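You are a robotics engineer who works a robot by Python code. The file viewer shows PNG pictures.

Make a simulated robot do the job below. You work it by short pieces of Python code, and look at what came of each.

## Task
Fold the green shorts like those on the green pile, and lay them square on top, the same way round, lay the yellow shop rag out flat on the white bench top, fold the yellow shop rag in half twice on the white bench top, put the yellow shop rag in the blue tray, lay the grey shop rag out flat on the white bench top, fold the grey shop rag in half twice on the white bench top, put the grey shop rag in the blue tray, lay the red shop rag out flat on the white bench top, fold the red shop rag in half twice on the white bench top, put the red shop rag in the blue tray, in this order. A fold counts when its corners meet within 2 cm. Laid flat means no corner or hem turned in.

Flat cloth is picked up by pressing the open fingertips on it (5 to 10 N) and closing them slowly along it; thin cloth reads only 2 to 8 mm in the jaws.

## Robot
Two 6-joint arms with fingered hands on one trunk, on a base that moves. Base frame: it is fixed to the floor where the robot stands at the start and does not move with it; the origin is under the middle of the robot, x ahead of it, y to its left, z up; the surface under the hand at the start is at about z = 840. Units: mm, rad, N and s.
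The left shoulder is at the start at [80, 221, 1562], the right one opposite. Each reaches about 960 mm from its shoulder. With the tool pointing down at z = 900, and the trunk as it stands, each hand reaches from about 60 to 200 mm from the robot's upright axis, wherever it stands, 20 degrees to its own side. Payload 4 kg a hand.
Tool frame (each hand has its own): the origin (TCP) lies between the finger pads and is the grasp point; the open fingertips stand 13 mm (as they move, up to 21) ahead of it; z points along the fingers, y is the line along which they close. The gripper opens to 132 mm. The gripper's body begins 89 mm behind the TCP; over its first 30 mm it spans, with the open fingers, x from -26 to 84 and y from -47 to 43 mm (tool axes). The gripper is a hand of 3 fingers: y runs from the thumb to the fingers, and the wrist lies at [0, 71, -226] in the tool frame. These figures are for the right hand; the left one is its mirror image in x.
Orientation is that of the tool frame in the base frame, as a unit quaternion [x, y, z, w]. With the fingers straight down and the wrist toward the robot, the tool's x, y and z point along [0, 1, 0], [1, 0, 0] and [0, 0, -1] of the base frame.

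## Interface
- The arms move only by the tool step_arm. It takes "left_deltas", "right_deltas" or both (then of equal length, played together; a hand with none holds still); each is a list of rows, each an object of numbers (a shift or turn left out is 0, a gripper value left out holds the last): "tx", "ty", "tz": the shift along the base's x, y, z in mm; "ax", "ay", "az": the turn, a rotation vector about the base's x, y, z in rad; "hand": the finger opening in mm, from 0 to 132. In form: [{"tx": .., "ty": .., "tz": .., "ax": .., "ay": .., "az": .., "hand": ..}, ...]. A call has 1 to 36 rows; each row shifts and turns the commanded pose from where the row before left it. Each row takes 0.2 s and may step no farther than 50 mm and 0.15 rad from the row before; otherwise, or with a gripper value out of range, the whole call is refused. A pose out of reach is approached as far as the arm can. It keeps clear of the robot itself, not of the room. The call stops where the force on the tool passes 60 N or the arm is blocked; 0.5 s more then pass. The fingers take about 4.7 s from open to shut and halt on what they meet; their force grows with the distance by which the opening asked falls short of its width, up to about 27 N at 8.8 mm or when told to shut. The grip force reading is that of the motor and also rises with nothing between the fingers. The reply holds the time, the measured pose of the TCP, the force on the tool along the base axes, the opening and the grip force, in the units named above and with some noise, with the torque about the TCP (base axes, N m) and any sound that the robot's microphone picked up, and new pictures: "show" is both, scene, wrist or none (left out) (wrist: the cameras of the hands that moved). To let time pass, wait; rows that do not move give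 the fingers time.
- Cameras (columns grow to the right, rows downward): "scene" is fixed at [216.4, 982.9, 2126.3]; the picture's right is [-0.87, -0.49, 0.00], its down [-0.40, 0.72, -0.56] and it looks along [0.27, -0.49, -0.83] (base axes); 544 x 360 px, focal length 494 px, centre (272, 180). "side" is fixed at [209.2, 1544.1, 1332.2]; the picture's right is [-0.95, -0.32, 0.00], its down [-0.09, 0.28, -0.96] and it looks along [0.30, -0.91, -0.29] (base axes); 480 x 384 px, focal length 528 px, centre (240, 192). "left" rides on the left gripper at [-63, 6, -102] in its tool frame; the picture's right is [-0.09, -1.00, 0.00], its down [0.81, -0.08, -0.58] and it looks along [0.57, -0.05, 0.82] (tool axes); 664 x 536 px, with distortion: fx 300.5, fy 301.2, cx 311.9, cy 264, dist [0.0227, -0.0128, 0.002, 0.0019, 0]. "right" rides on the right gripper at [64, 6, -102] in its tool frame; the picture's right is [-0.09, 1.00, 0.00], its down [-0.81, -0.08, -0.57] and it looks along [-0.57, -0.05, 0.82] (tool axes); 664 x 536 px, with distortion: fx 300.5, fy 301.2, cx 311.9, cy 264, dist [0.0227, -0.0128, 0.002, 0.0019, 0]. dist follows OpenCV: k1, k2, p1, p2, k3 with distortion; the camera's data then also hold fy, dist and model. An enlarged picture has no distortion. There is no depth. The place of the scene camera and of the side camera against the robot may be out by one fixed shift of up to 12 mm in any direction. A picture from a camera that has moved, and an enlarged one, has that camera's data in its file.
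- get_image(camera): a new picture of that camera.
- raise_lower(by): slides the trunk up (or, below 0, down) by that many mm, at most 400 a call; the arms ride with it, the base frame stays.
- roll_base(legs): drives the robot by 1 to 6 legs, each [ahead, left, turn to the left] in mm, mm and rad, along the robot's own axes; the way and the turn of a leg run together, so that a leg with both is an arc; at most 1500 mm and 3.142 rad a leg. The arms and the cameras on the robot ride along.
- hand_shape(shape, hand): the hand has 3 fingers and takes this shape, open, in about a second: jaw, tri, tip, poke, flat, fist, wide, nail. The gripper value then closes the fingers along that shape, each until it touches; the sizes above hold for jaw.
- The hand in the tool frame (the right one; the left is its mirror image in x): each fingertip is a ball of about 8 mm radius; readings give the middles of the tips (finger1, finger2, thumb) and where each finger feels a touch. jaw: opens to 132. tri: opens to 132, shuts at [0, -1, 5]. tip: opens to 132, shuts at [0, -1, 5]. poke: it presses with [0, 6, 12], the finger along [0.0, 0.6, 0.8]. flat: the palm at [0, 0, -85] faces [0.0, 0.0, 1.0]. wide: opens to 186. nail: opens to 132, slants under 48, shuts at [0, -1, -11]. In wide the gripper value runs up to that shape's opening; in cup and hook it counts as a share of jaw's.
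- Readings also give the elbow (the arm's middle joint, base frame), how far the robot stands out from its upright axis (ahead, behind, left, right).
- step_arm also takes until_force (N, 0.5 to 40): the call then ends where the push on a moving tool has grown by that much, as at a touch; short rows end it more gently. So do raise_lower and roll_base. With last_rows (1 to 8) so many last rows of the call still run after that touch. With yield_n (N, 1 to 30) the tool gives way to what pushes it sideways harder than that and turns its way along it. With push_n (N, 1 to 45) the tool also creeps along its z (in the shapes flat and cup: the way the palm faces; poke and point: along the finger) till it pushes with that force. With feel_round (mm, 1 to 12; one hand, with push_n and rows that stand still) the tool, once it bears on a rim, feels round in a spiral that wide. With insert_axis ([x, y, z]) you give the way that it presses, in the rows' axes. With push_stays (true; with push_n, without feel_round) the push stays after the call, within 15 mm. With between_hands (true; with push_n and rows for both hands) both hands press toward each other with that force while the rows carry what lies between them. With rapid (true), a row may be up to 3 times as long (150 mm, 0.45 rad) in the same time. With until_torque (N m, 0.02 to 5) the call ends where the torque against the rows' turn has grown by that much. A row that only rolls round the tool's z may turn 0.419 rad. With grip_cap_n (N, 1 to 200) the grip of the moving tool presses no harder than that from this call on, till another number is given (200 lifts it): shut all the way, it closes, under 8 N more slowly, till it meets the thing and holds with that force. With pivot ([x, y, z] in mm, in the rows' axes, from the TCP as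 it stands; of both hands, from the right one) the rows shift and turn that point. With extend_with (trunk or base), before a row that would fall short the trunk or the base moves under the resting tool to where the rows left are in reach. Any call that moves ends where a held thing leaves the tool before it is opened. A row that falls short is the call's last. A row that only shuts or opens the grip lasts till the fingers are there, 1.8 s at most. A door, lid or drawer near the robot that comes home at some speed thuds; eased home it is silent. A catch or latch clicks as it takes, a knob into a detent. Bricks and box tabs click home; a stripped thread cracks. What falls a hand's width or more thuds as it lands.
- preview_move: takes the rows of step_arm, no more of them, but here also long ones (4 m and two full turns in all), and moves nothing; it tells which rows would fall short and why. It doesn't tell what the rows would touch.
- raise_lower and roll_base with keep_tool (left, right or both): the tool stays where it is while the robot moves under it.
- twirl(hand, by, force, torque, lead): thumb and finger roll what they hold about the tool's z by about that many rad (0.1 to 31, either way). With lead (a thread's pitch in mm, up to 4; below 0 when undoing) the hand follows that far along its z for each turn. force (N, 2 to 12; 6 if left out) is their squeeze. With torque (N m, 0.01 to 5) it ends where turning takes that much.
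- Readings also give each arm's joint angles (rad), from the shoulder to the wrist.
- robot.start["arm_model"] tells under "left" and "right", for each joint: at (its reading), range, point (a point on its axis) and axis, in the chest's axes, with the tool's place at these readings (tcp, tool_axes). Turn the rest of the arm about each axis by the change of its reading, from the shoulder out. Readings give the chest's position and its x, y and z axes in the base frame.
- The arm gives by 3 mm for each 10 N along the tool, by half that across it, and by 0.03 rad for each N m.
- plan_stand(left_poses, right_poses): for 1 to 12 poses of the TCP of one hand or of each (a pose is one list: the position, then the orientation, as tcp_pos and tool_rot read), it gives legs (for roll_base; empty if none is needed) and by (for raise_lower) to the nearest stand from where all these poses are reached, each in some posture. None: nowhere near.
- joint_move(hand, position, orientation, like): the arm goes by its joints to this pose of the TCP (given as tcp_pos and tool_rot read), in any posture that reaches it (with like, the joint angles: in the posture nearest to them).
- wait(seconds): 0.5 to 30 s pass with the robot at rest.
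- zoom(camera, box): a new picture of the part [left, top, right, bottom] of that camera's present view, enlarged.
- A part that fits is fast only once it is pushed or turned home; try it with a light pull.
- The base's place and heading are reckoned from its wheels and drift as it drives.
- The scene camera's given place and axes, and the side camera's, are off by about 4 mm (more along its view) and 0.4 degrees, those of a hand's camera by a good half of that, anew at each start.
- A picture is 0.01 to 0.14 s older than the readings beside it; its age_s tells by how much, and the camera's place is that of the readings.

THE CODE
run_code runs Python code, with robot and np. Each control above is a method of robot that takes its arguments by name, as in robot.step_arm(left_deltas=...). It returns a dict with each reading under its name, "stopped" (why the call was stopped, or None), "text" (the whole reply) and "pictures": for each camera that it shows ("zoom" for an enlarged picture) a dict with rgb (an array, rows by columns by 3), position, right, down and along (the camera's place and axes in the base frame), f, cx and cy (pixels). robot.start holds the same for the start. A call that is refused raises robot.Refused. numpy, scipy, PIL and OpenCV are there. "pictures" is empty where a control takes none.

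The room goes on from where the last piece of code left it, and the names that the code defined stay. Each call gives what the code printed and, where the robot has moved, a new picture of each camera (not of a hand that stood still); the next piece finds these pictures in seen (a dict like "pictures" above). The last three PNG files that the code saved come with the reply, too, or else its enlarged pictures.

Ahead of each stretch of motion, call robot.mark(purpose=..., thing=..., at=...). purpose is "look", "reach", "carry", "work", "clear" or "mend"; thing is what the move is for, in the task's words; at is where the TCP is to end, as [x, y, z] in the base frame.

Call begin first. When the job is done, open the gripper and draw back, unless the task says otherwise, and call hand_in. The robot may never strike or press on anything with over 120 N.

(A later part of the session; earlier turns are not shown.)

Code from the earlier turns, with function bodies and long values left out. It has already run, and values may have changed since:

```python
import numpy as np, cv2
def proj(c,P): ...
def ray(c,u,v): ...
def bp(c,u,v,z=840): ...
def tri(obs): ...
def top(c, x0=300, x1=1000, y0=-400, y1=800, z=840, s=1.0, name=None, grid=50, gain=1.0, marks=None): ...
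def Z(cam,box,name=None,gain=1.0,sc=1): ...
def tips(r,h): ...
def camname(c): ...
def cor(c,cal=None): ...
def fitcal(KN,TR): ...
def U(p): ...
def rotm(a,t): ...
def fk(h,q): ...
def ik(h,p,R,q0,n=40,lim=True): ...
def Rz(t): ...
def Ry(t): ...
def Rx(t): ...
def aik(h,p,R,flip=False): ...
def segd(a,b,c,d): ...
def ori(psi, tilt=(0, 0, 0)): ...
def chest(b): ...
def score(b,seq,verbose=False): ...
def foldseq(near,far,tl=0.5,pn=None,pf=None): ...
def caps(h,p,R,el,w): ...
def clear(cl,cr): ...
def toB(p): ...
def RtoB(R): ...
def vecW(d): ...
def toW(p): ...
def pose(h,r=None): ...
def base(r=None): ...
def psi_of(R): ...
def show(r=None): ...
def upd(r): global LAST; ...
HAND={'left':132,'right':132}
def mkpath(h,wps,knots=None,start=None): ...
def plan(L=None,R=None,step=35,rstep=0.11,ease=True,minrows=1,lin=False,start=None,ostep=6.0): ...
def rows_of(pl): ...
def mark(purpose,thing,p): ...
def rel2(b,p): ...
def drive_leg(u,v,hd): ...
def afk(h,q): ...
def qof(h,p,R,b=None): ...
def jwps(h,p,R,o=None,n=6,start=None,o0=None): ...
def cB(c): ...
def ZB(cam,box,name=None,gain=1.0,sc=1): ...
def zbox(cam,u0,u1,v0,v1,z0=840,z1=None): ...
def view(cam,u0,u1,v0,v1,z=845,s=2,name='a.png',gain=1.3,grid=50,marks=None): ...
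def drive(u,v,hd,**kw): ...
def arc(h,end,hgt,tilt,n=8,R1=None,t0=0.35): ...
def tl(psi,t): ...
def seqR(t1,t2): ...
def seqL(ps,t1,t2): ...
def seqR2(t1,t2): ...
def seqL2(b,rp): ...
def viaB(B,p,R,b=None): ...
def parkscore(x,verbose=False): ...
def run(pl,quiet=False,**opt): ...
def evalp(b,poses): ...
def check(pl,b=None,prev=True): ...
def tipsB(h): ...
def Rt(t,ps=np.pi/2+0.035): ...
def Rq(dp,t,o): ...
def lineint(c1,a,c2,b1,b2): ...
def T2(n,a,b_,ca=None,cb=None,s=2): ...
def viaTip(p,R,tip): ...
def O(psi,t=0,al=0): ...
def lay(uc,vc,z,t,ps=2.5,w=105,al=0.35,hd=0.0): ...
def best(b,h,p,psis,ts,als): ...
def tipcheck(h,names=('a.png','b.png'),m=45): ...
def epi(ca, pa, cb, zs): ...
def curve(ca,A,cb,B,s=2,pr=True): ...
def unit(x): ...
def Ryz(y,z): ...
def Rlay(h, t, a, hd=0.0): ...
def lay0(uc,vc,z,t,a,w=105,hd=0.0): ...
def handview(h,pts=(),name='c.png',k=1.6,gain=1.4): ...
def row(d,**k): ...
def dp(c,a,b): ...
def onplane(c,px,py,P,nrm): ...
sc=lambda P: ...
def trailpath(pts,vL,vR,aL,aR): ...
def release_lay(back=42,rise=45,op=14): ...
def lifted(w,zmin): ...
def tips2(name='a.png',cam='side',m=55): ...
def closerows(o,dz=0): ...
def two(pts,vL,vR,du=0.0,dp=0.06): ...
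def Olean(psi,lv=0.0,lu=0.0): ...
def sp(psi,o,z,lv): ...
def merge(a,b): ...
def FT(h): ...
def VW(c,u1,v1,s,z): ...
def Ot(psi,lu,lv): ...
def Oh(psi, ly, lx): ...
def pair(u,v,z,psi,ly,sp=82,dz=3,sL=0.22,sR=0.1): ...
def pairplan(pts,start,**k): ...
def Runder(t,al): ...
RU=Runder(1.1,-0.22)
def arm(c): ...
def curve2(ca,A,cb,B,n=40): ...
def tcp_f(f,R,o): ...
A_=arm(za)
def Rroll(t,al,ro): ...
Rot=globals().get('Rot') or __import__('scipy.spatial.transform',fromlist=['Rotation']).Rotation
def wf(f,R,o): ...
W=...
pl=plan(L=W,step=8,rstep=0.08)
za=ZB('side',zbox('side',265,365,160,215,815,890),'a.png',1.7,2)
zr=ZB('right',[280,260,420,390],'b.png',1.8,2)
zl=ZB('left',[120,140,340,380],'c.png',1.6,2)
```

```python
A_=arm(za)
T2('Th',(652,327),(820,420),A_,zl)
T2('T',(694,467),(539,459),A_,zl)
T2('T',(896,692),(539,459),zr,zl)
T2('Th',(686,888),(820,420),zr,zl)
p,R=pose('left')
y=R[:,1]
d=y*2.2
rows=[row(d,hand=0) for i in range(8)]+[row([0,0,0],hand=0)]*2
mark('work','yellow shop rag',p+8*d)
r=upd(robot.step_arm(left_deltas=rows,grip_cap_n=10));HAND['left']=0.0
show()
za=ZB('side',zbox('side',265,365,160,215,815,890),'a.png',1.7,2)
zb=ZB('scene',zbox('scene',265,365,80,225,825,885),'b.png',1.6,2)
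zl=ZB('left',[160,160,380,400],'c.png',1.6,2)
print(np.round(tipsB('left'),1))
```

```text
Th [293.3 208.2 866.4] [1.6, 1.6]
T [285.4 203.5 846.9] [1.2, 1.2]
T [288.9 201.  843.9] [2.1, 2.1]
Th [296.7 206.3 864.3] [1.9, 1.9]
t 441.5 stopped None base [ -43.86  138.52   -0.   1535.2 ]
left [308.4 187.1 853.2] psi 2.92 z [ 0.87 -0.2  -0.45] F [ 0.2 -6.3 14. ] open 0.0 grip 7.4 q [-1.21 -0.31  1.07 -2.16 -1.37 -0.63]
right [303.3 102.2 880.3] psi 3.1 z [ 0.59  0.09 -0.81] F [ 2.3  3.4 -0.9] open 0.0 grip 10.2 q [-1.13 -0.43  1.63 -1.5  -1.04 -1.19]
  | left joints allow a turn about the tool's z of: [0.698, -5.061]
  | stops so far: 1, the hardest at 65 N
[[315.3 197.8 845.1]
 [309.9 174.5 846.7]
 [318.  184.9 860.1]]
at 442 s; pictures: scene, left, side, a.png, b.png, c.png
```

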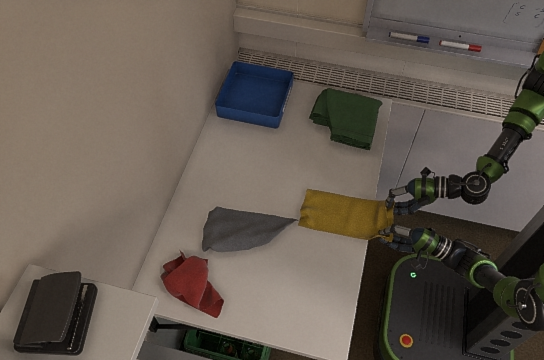

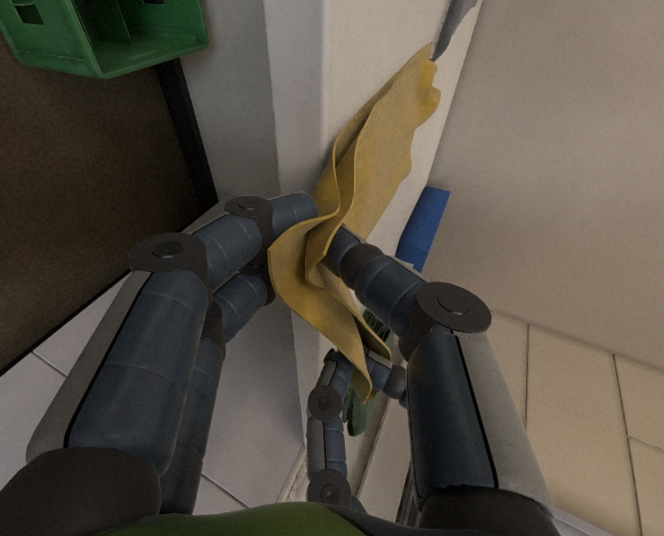

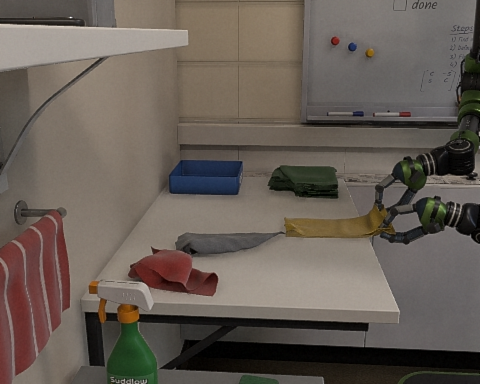

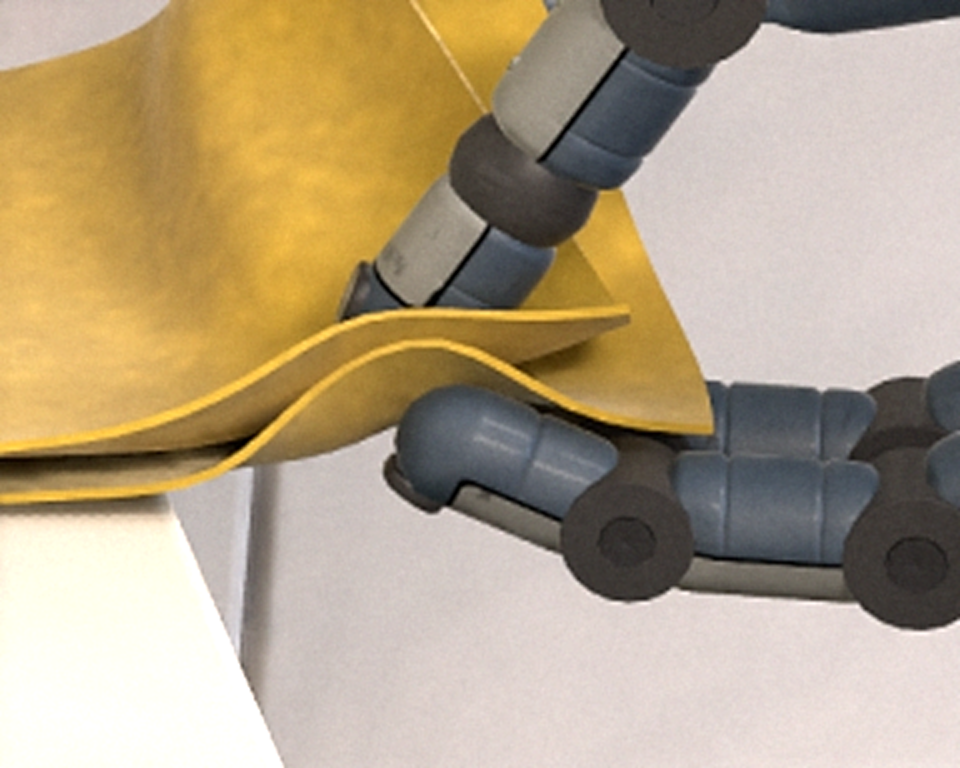

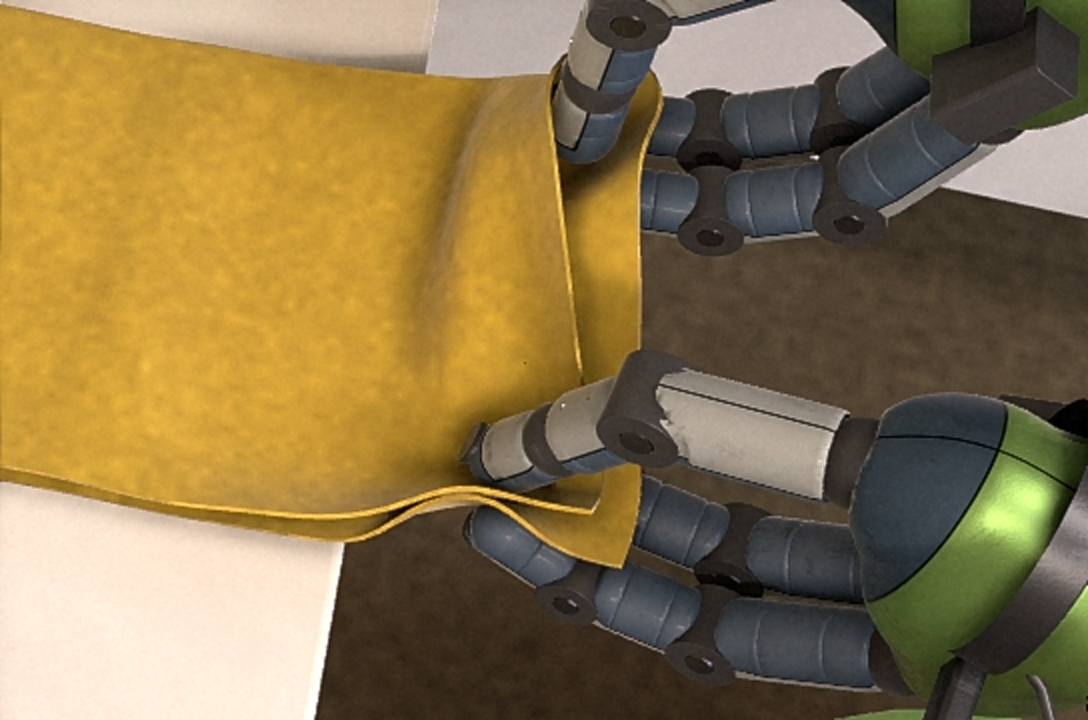

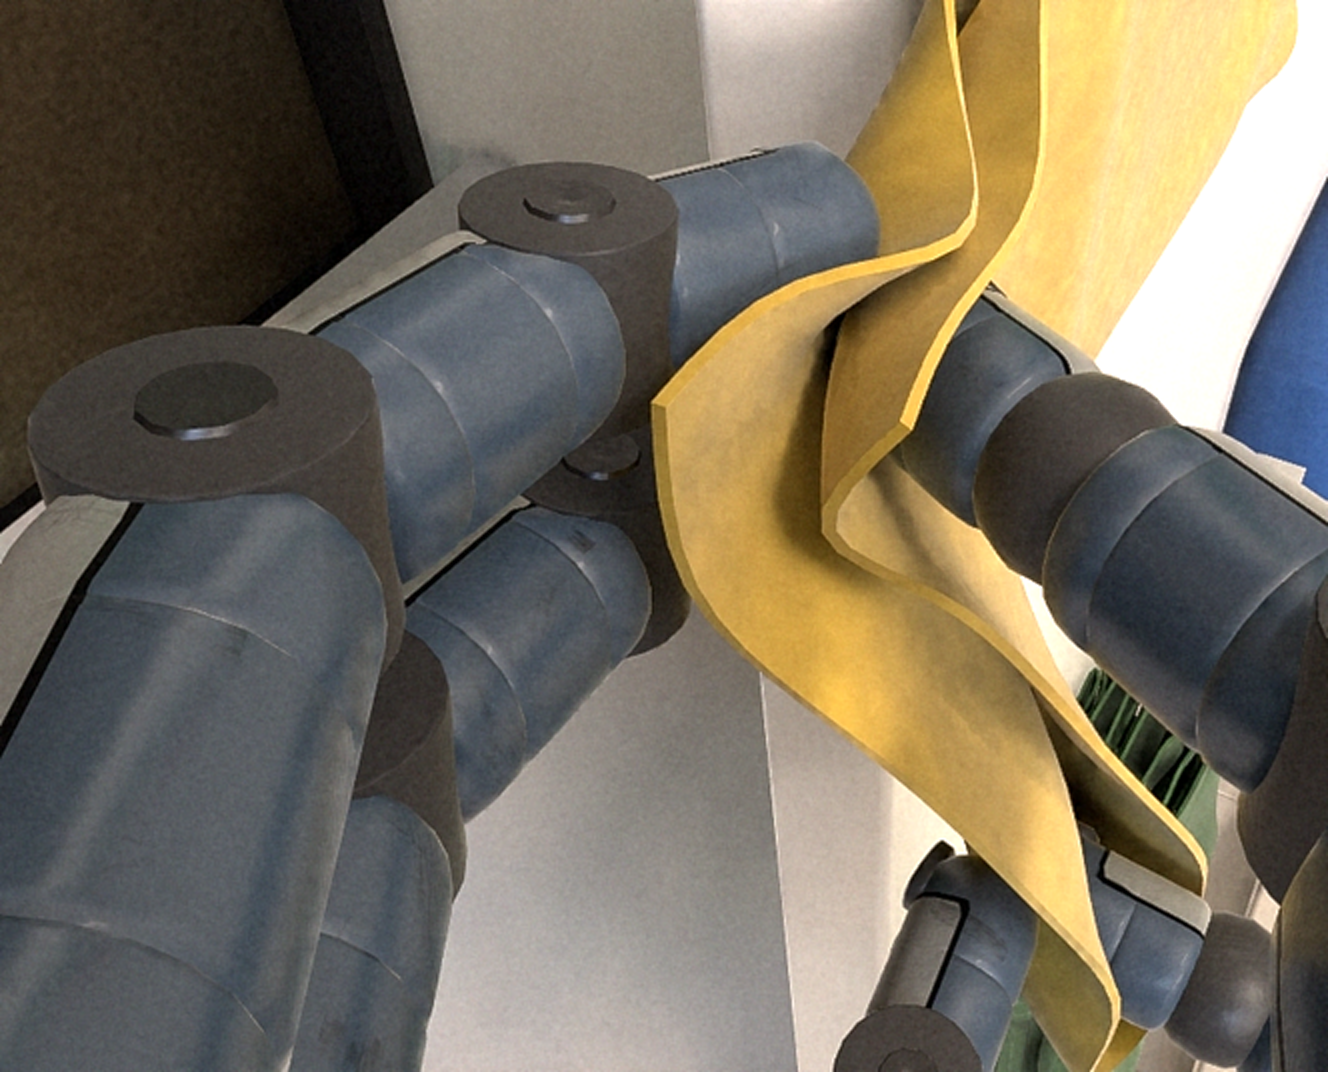

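```python
A_=arm(za)
T2('Th',(629,316),(905,425),A_,zl)
T2('T',(712,432),(657,403),A_,zl)
def flipW(pts):
    return ([((a,va,z),Oh(np.pi+ps,la,lxa),0) for (a,va,z,ps,la,lxa,b,vb,zb_,lb) in pts],[((b,vb,zb_),Oh(np.pi,lb,0.1),0) for (a,va,z,ps,la,lxa,b,vb,zb_,lb) in pts])
pts=[(321,186,894,-0.14,-0.8,-0.25,322,101,905,-0.5),(360,185,931,-0.05,-0.45,-0.23,369,100,936,-0.3),(413,184,943,0.02,-0.12,-0.22,426,100,945,-0.08),(466,183,919,0.05,0.08,-0.22,481,99,920,0.08),(499,183,886,0.05,0.12,-0.22,514,99,886,0.1)]
L_,R_=flipW(pts)
pl=plan(L=L_,R=R_,step=16,rstep=0.08)
check(pl)
print(np.linalg.norm(pl['left'][0]-pl['right'][0],axis=1).round(1))
za=ZB('side',zbox('side',500,600,70,225,835,875),'a.png',1.5,2)
zb=ZB('scene',zbox('scene',500,600,70,225,835,875),'b.png',1.4,2)
```

```text
Th [294.7 199.8 865.1] [1.1, 1.1]
T [284.2 205.2 851.7] [1.6, 1.6]
rows 22 margin(row,joint) {'left': (0.29, 22, 5), 'right': (0.3, 22, 5)} clear (32, 13)
every row is in reach
[89.3 88.8 88.  87.1 86.4 85.9 85.6 85.5 85.6 85.7 85.6 85.5 85.3 85.2
 85.1 85.  85.1 85.2 85.3 85.4 85.4 85.3 85.3]
at 442 s; pictures: scene, side, a.png, b.png
```

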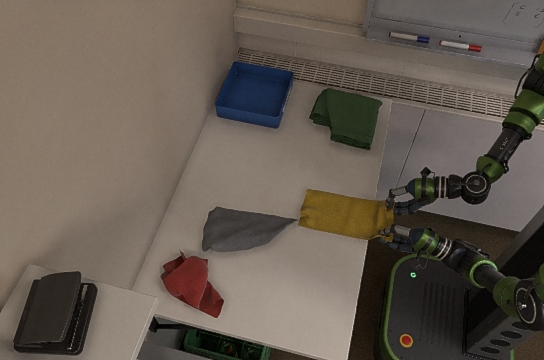

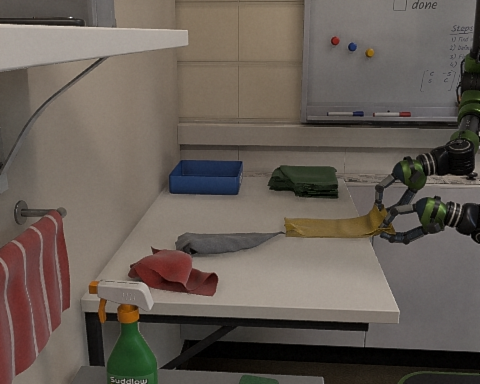

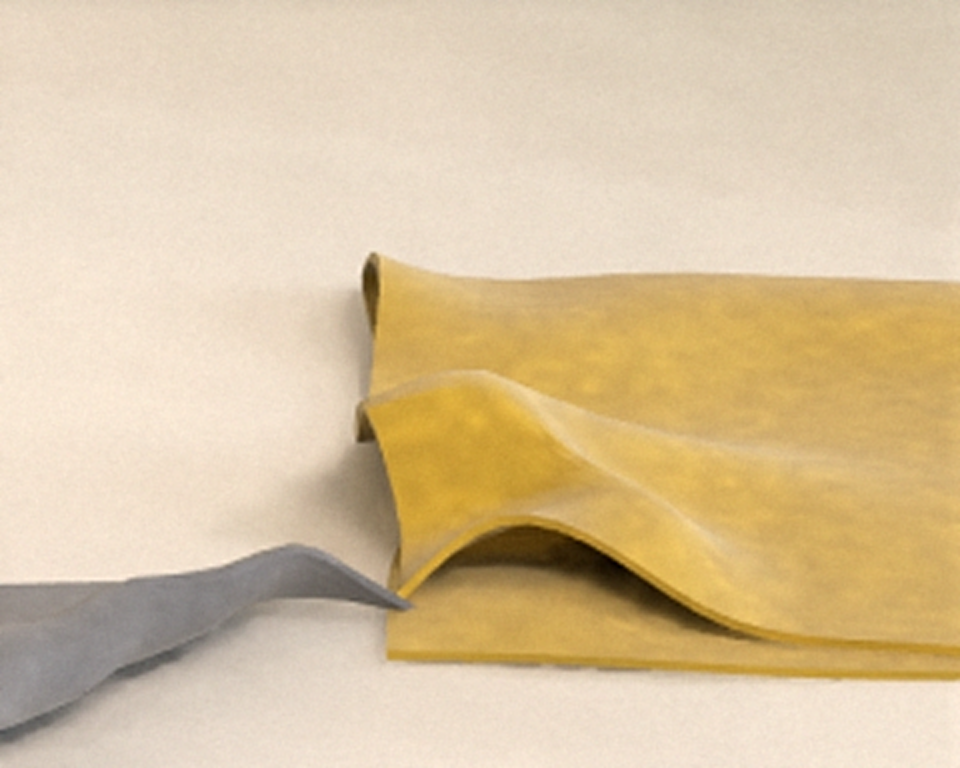

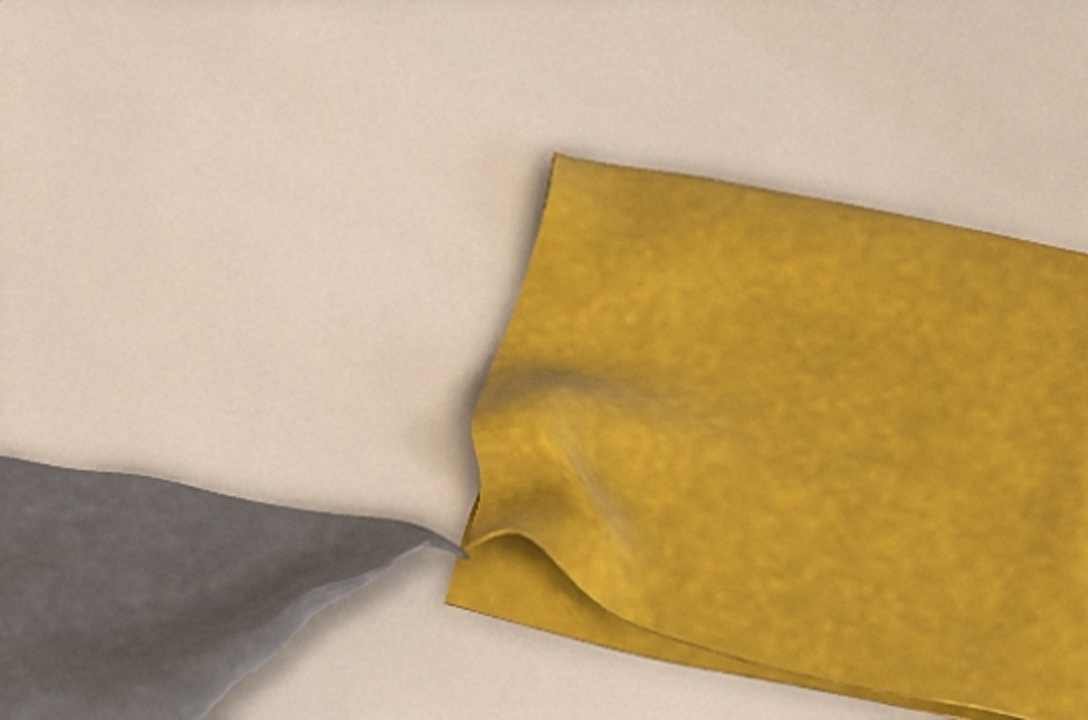

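```python
mark('work','yellow shop rag',(499,183,886))
run(pl)
za=ZB('side',zbox('side',390,590,70,225,835,935),'a.png',1.5,2)
zb=ZB('scene',zbox('scene',390,590,70,225,835,900),'b.png',1.4,2)
cl=handview('left',(),'c.png')
```

```text
t 446.7 stopped None base [ -41.23  138.67   -0.   1535.2 ]
left [499.  183.3 885.6] psi -3.1 z [-0.11 -0.23 -0.97] F [ 1.5 -7.4 14.2] open 0.0 grip 9.8 q [-0.3   0.16  1.36 -0.03 -0.9  -2.7 ]
right [514.1  99.4 885.5] psi -3.14 z [-0.1   0.1  -0.99] F [ 2.6  2.6 -1.4] open 0.0 grip 10.1 q [-0.36  0.22  1.29 -0.16 -0.92 -2.69]
  | left joints allow a turn about the tool's z of: [0.175, -3.316]
  | right joints allow a turn about the tool's z of: [2.094, -0.175]
  | stops so far: 1, the hardest at 65 N
at 447 s; pictures: scene, right, left, side, a.png, b.png, c.png
```

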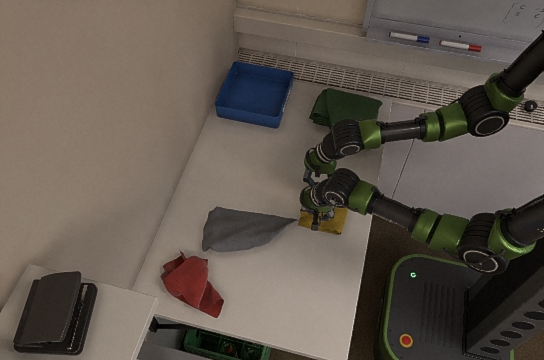

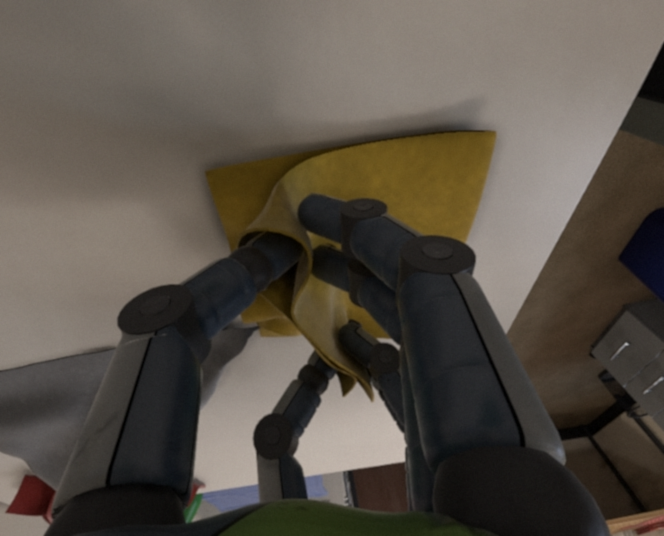

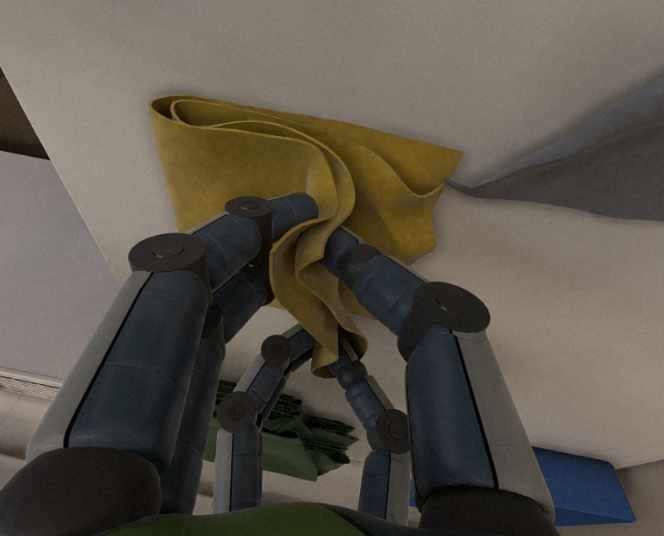

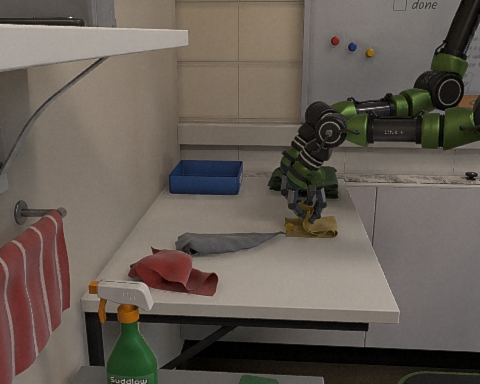

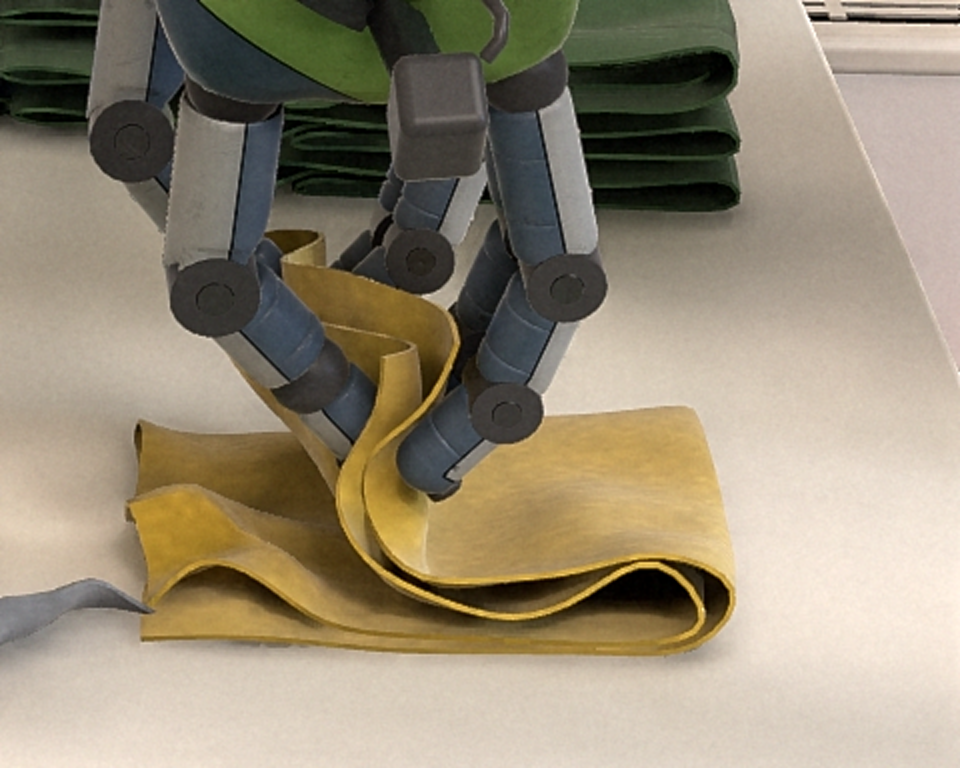

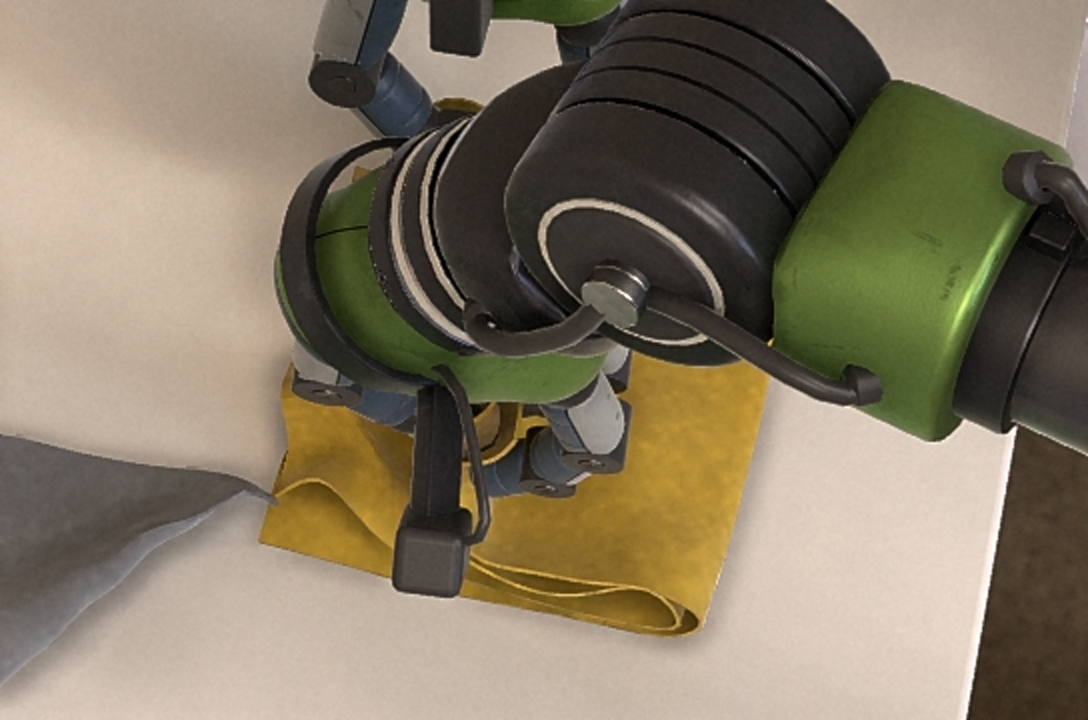

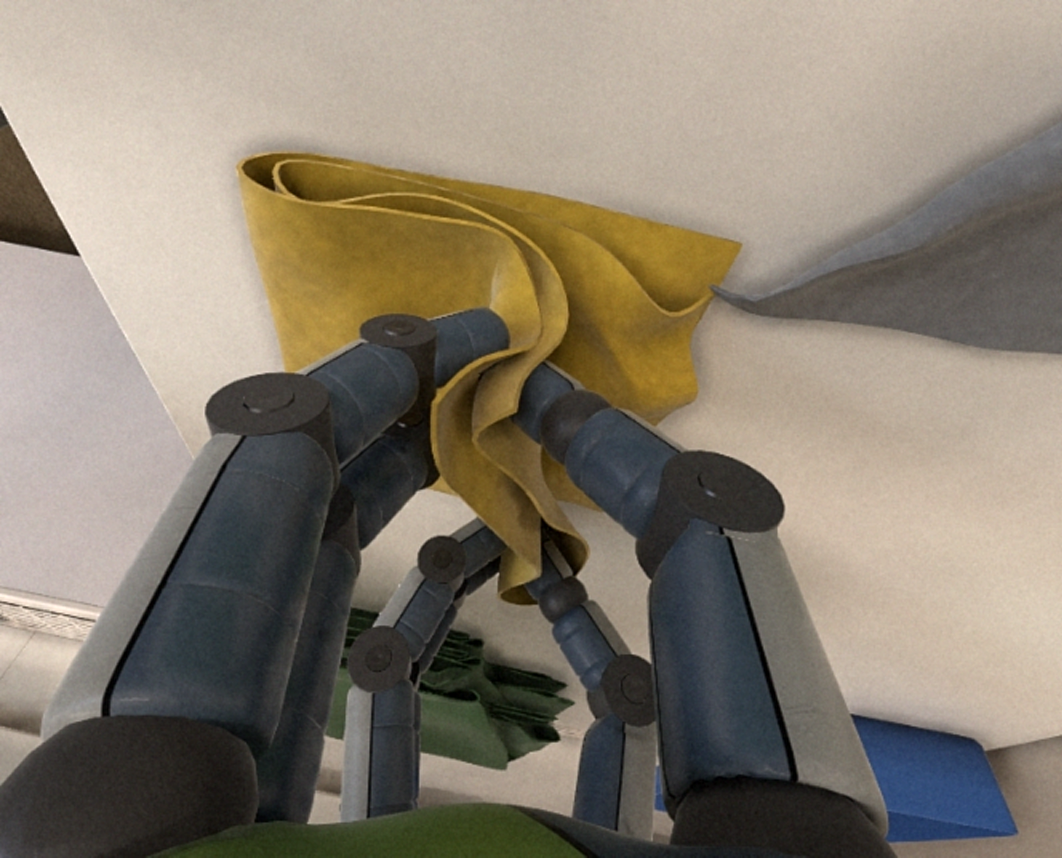

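```python
def onv(c,pts,v,s=2):
    o=[]
    for i,(x,y) in enumerate(pts):
        d=ray(c,x/s,y/s);vv=v[i] if hasattr(v,'__len__') else v
        o.append(c['position']+d*(vv-c['position'][1])/d[1])
    return np.array(o)
def arclen(P): return np.r_[0,np.cumsum(np.linalg.norm(np.diff(P,axis=0),axis=1))]
out=[(141,637),(330,648),(600,655),(680,651),(715,637),(735,600),(722,570),(680,556),(620,562),(540,577),(450,584),(410,575),(380,545),(364,500),(372,460),(400,432),(435,400),(455,355),(457,322)]
inn=[(150,608),(185,573),(220,563),(260,575),(320,618),(400,635),(600,645),(680,640),(703,612),(690,580),(650,565),(600,588),(540,615),(480,615),(410,592),(365,560),(338,505),(345,460),(372,415),(383,357)]
A_=arm(za)
for c_ in(out,inn):
    P=onv(A_,c_,206);print(np.c_[P[:,[0,2]],arclen(P)].round(1).tolist())
zl=cl
def TL(n,a,b): p,e=tri([(A_,a[0]/2,a[1]/2),(cl,b[0]/1.6,b[1]/1.6)]);print(n,p,e);return p
TL('A',(141,637),(742,243));TL('W',(150,608),(712,290));TL('spine',(735,600),(238,168));TL('spine in',(703,612),(275,170));TL('Th',(383,357),(516,413));TL('T',(457,322),(437,390));TL('hump',(220,563),(655,308));TL('mid',(450,584),(470,225))
cr=handview('right',(),'c.png')
for n,(x,y),z in(('far fold',(206,172),846),('spine fold',(496,132),852)): print(n,bp(cr,x,y,z).round(1))
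```

```text
[[555.5, 839.8, 0.0], [513.6, 838.5, 41.9], [454.2, 838.8, 101.3], [436.8, 840.3, 118.8], [429.3, 843.8, 127.0], [425.5, 852.7, 136.7], [428.7, 859.6, 144.4], [438.0, 862.6, 154.2], [451.0, 860.8, 167.3], [468.3, 856.8, 185.0], [487.9, 854.5, 204.8], [496.7, 856.4, 213.8], [503.6, 863.2, 223.5], [507.5, 873.7, 234.7], [506.1, 883.1, 244.2], [500.3, 889.8, 253.1], [493.0, 897.4, 263.6], [489.1, 908.0, 274.9], [489.0, 915.6, 282.5]]
[[553.7, 846.8, 0.0], [546.2, 855.3, 11.3], [538.6, 857.9, 19.4], [529.7, 855.4, 28.7], [516.1, 845.6, 45.4], [498.3, 842.1, 63.5], [454.3, 841.1, 107.5], [436.9, 842.9, 125.0], [432.3, 849.6, 133.2], [435.5, 857.1, 141.3], [444.4, 860.3, 150.8], [455.0, 854.6, 162.9], [467.8, 847.8, 177.4], [481.0, 847.4, 190.5], [496.6, 852.4, 206.9], [506.7, 859.6, 219.4], [513.2, 872.4, 233.7], [512.0, 882.9, 244.3], [506.6, 893.6, 256.2], [504.7, 907.1, 269.9]]
A [554.6 212.9 841.9] [1.2, 1.2]
W [552.6 199.2 843.6] [1.1, 1.1]
spine [426.3 214.4 856.1] [0.3, 0.3]
spine in [433.3 213.9 852.7] [0.1, 0.1]
Th [503.5 199.  904.5] [0.8, 0.8]
T [489.7 216.  919. ] [0.1, 0.1]
hump [536.9 196.3 853.6] [1.4, 1.4]
mid [486.  211.9 857.1] [2.4, 2.4]
far fold [556.8  78.6 846. ]
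spine fold [427.9  75.7 852. ]
at 447 s; pictures: c.png
```

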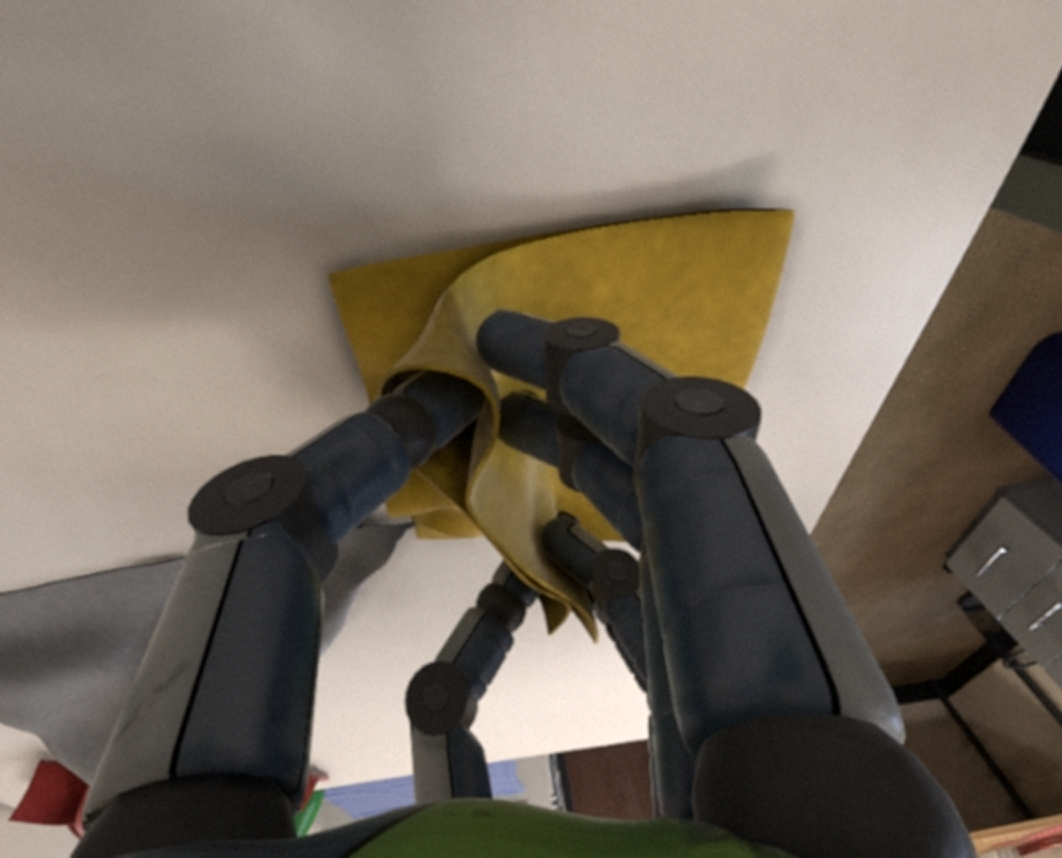

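```python
RL=Oh(np.pi+0.05,0.12,-0.22);RR=Oh(np.pi,0.1,0.1)
pl=plan(L=[((511,180,876),RL,0)],R=[((525,99,873),RR,0)],step=6)
check(pl,prev=False)
mark('work','yellow shop rag',(511,180,876))
run(pl,quiet=True)
mark('clear','yellow shop rag',(560,185,935))
r=upd(robot.step_arm(left_deltas=[row([0,0,0],hand=18)],right_deltas=[row([0,0,0],hand=18)]));HAND['left']=HAND['right']=18.0
za=ZB('side',zbox('side',410,590,70,225,835,925),'a.png',1.5,2)
zb=ZB('scene',zbox('scene',390,590,70,225,835,900),'b.png',1.4,2)
cr=handview('right',(),'c.png')
show()
```

```text
rows 5 margin(row,joint) {'left': (0.29, 0, 5), 'right': (0.31, 5, 5)} clear (29, 5)
t 450.0 stopped None base [ -40.92  138.69   -0.   1535.2 ]
left [511.  179.5 875.5] psi -3.1 z [-0.11 -0.22 -0.97] F [ 1.8 -7.7 14.7] open 18.9 grip 0.0 q [-0.3   0.2   1.28 -0.04 -0.86 -2.69]
right [525.4  98.8 873.2] psi -3.14 z [-0.1   0.1  -0.99] F [ 2.2  2.2 -1.5] open 18.9 grip 0.0 q [-0.35  0.26  1.2  -0.16 -0.86 -2.69]
  | left joints allow a turn about the tool's z of: [0.175, -2.269]
  | right joints allow a turn about the tool's z of: [1.745, -0.175]
  | stops so far: 1, the hardest at 65 N
at 450 s; pictures: scene, right, left, side, a.png, b.png, c.png
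```

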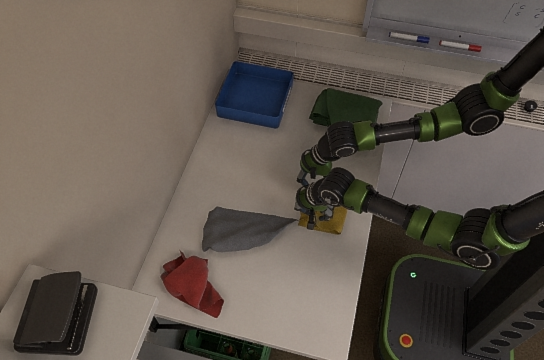

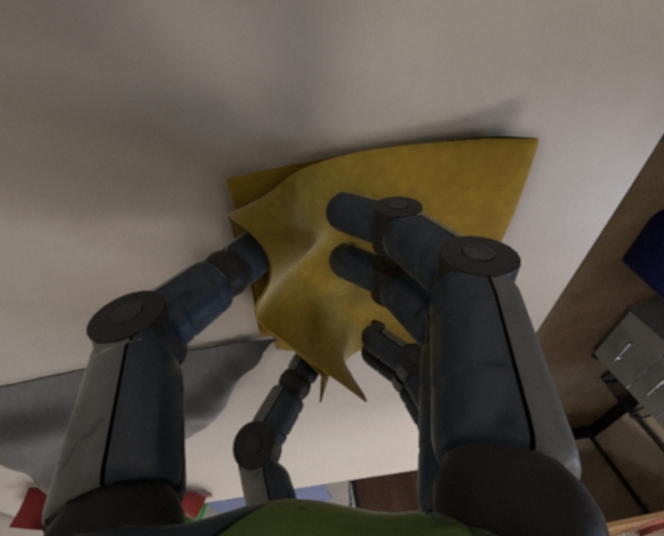

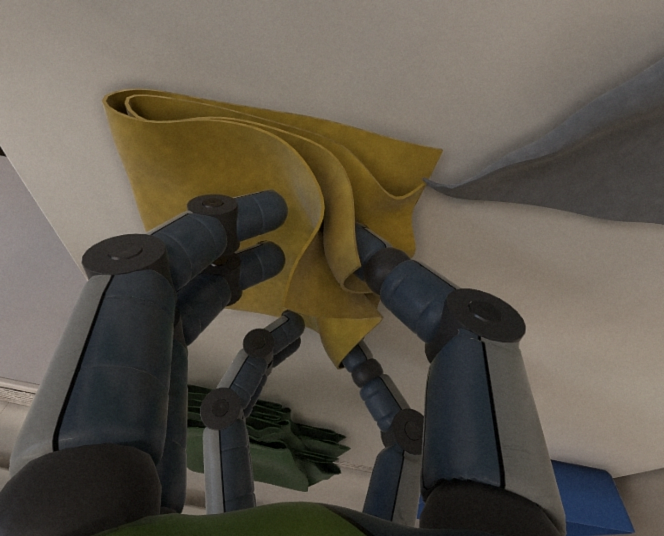

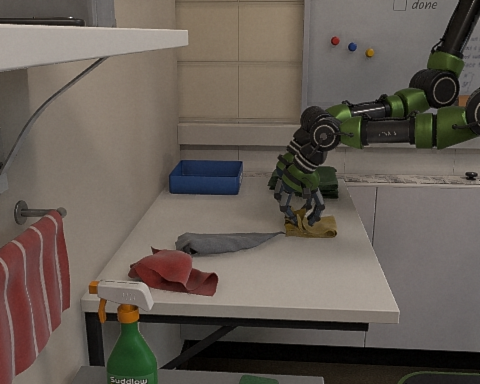

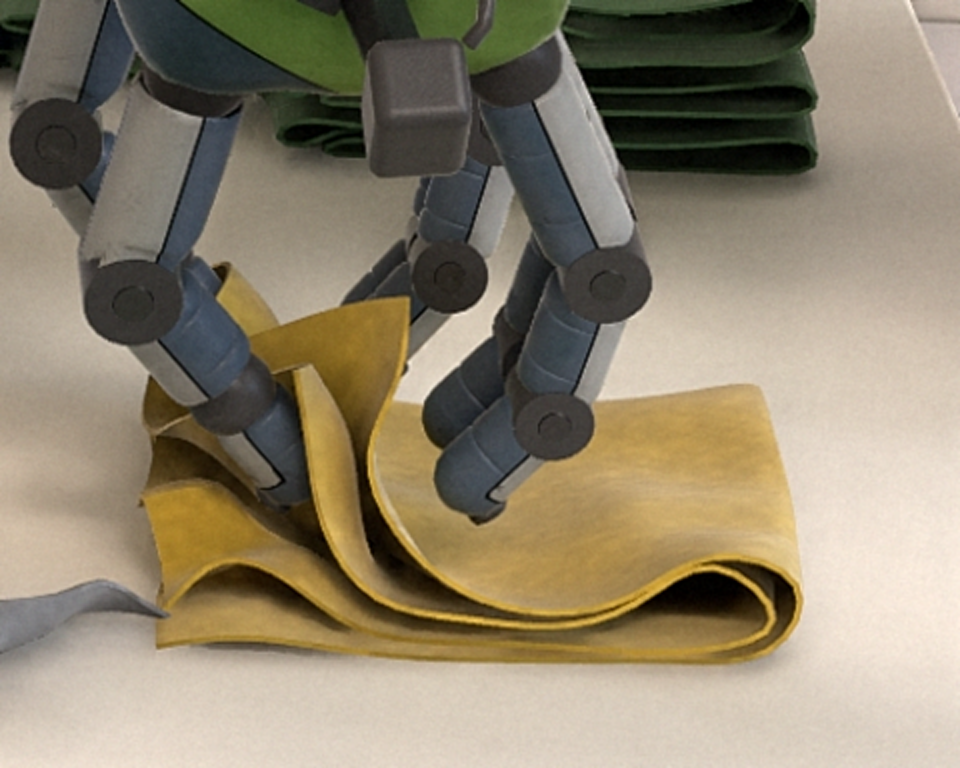

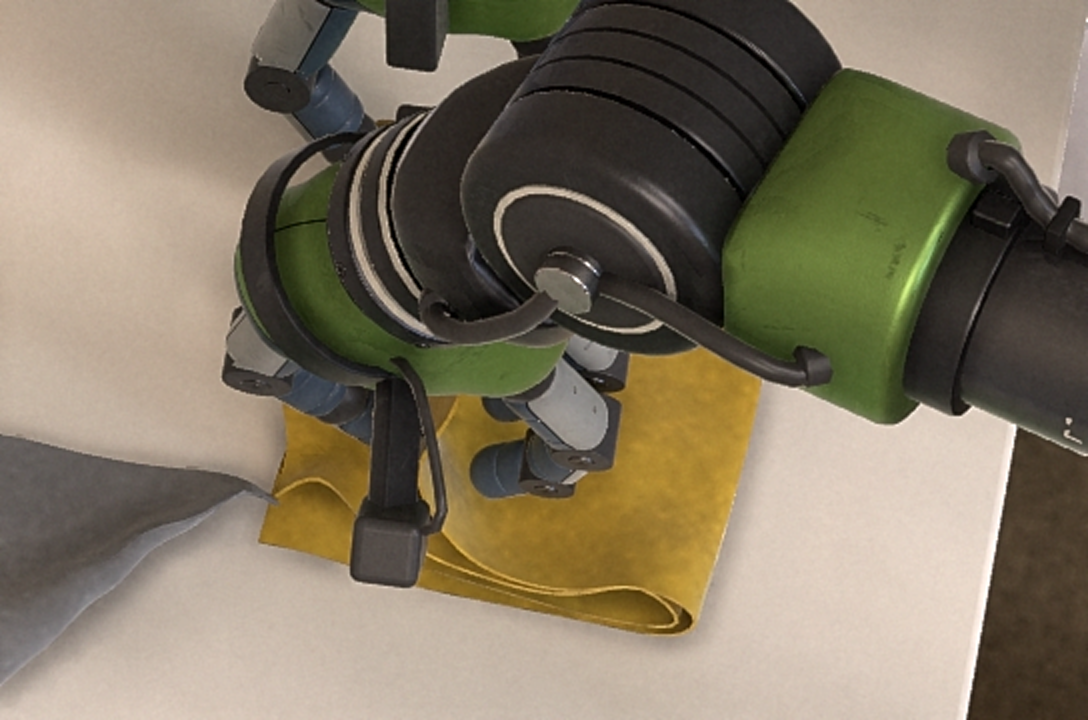

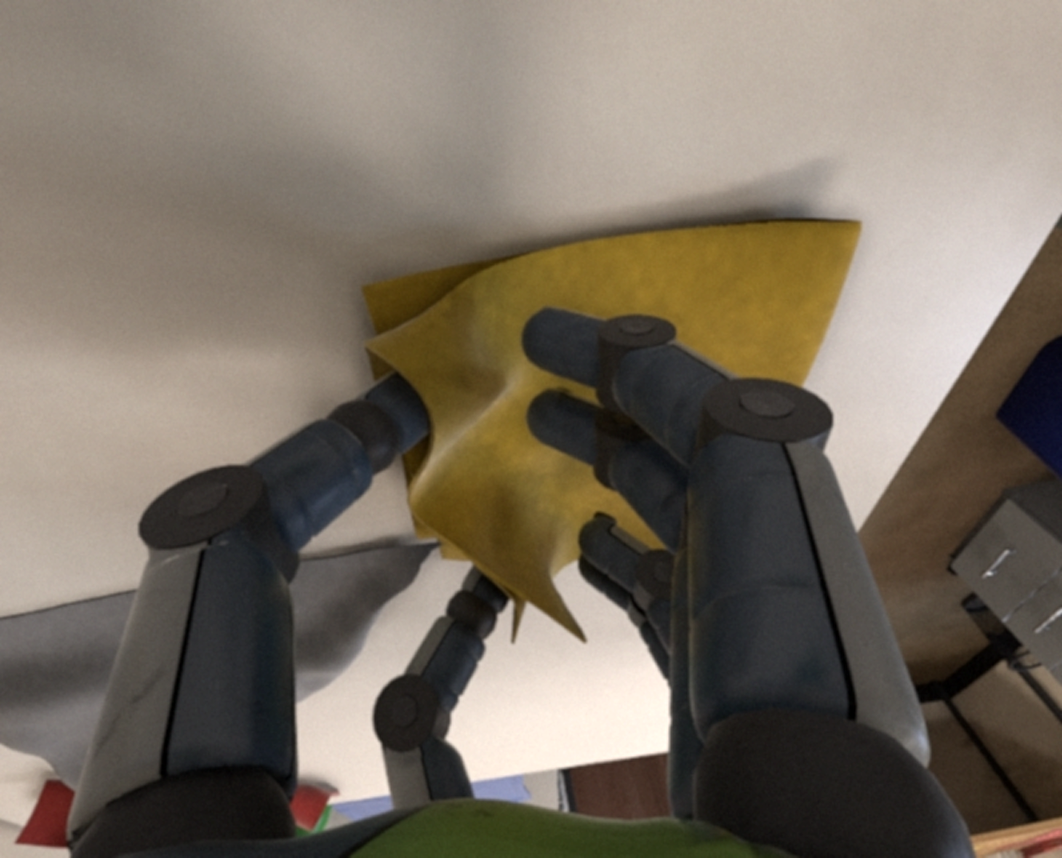

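```python
RL2=Oh(np.pi+0.05,0.06,-0.15)
pl=plan(L=[((524,182,879),RL,19),((540,185,879),RL2,19),((555,187,877),RL2,19)],R=[((540,98,877),RR,19),((553,94,890),Oh(np.pi,0.0,0.12),19),((556,75,925),Oh(np.pi,-0.1,0.15),19)],step=7)
if check(pl):
    mark('work','yellow shop rag',(555,187,877))
    run(pl)
za=ZB('side',zbox('side',410,600,70,225,835,905),'a.png',1.5,2)
zl=ZB('left',[200,100,480,330],'b.png',1.6,2)
cr=handview('right',(),'c.png')
print(np.round(tipsB('left'),1))
```

```text
rows 13 margin(row,joint) {'left': (0.28, 3, 5), 'right': (0.25, 13, 5)} clear (28, 0)
every row is in reach
t 453.3 stopped None base [ -40.65  138.52   -0.   1535.2 ]
left [554.8 186.8 877.2] psi -3.1 z [-0.05 -0.16 -0.99] F [ 1.6 -7.  13.7] open 18.9 grip 0.0 q [-0.3   0.29  1.15 -0.12 -0.79 -2.69]
right [555.8  74.6 924.7] psi 3.14 z [ 0.1   0.15 -0.98] F [ 2.5  2.8 -1.3] open 18.9 grip 0.0 q [-0.29  0.17  1.42 -0.14 -0.79 -2.75]
  | left joints allow a turn about the tool's z of: [0.175, -1.745]
  | right joints allow a turn about the tool's z of: [5.934, 0.0]
  | stops so far: 1, the hardest at 65 N
[[536.9 197.2 871.4]
 [537.5 173.3 875.1]
 [572.7 186.8 872. ]]
at 453 s; pictures: scene, right, left, side, a.png, b.png, c.png
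```

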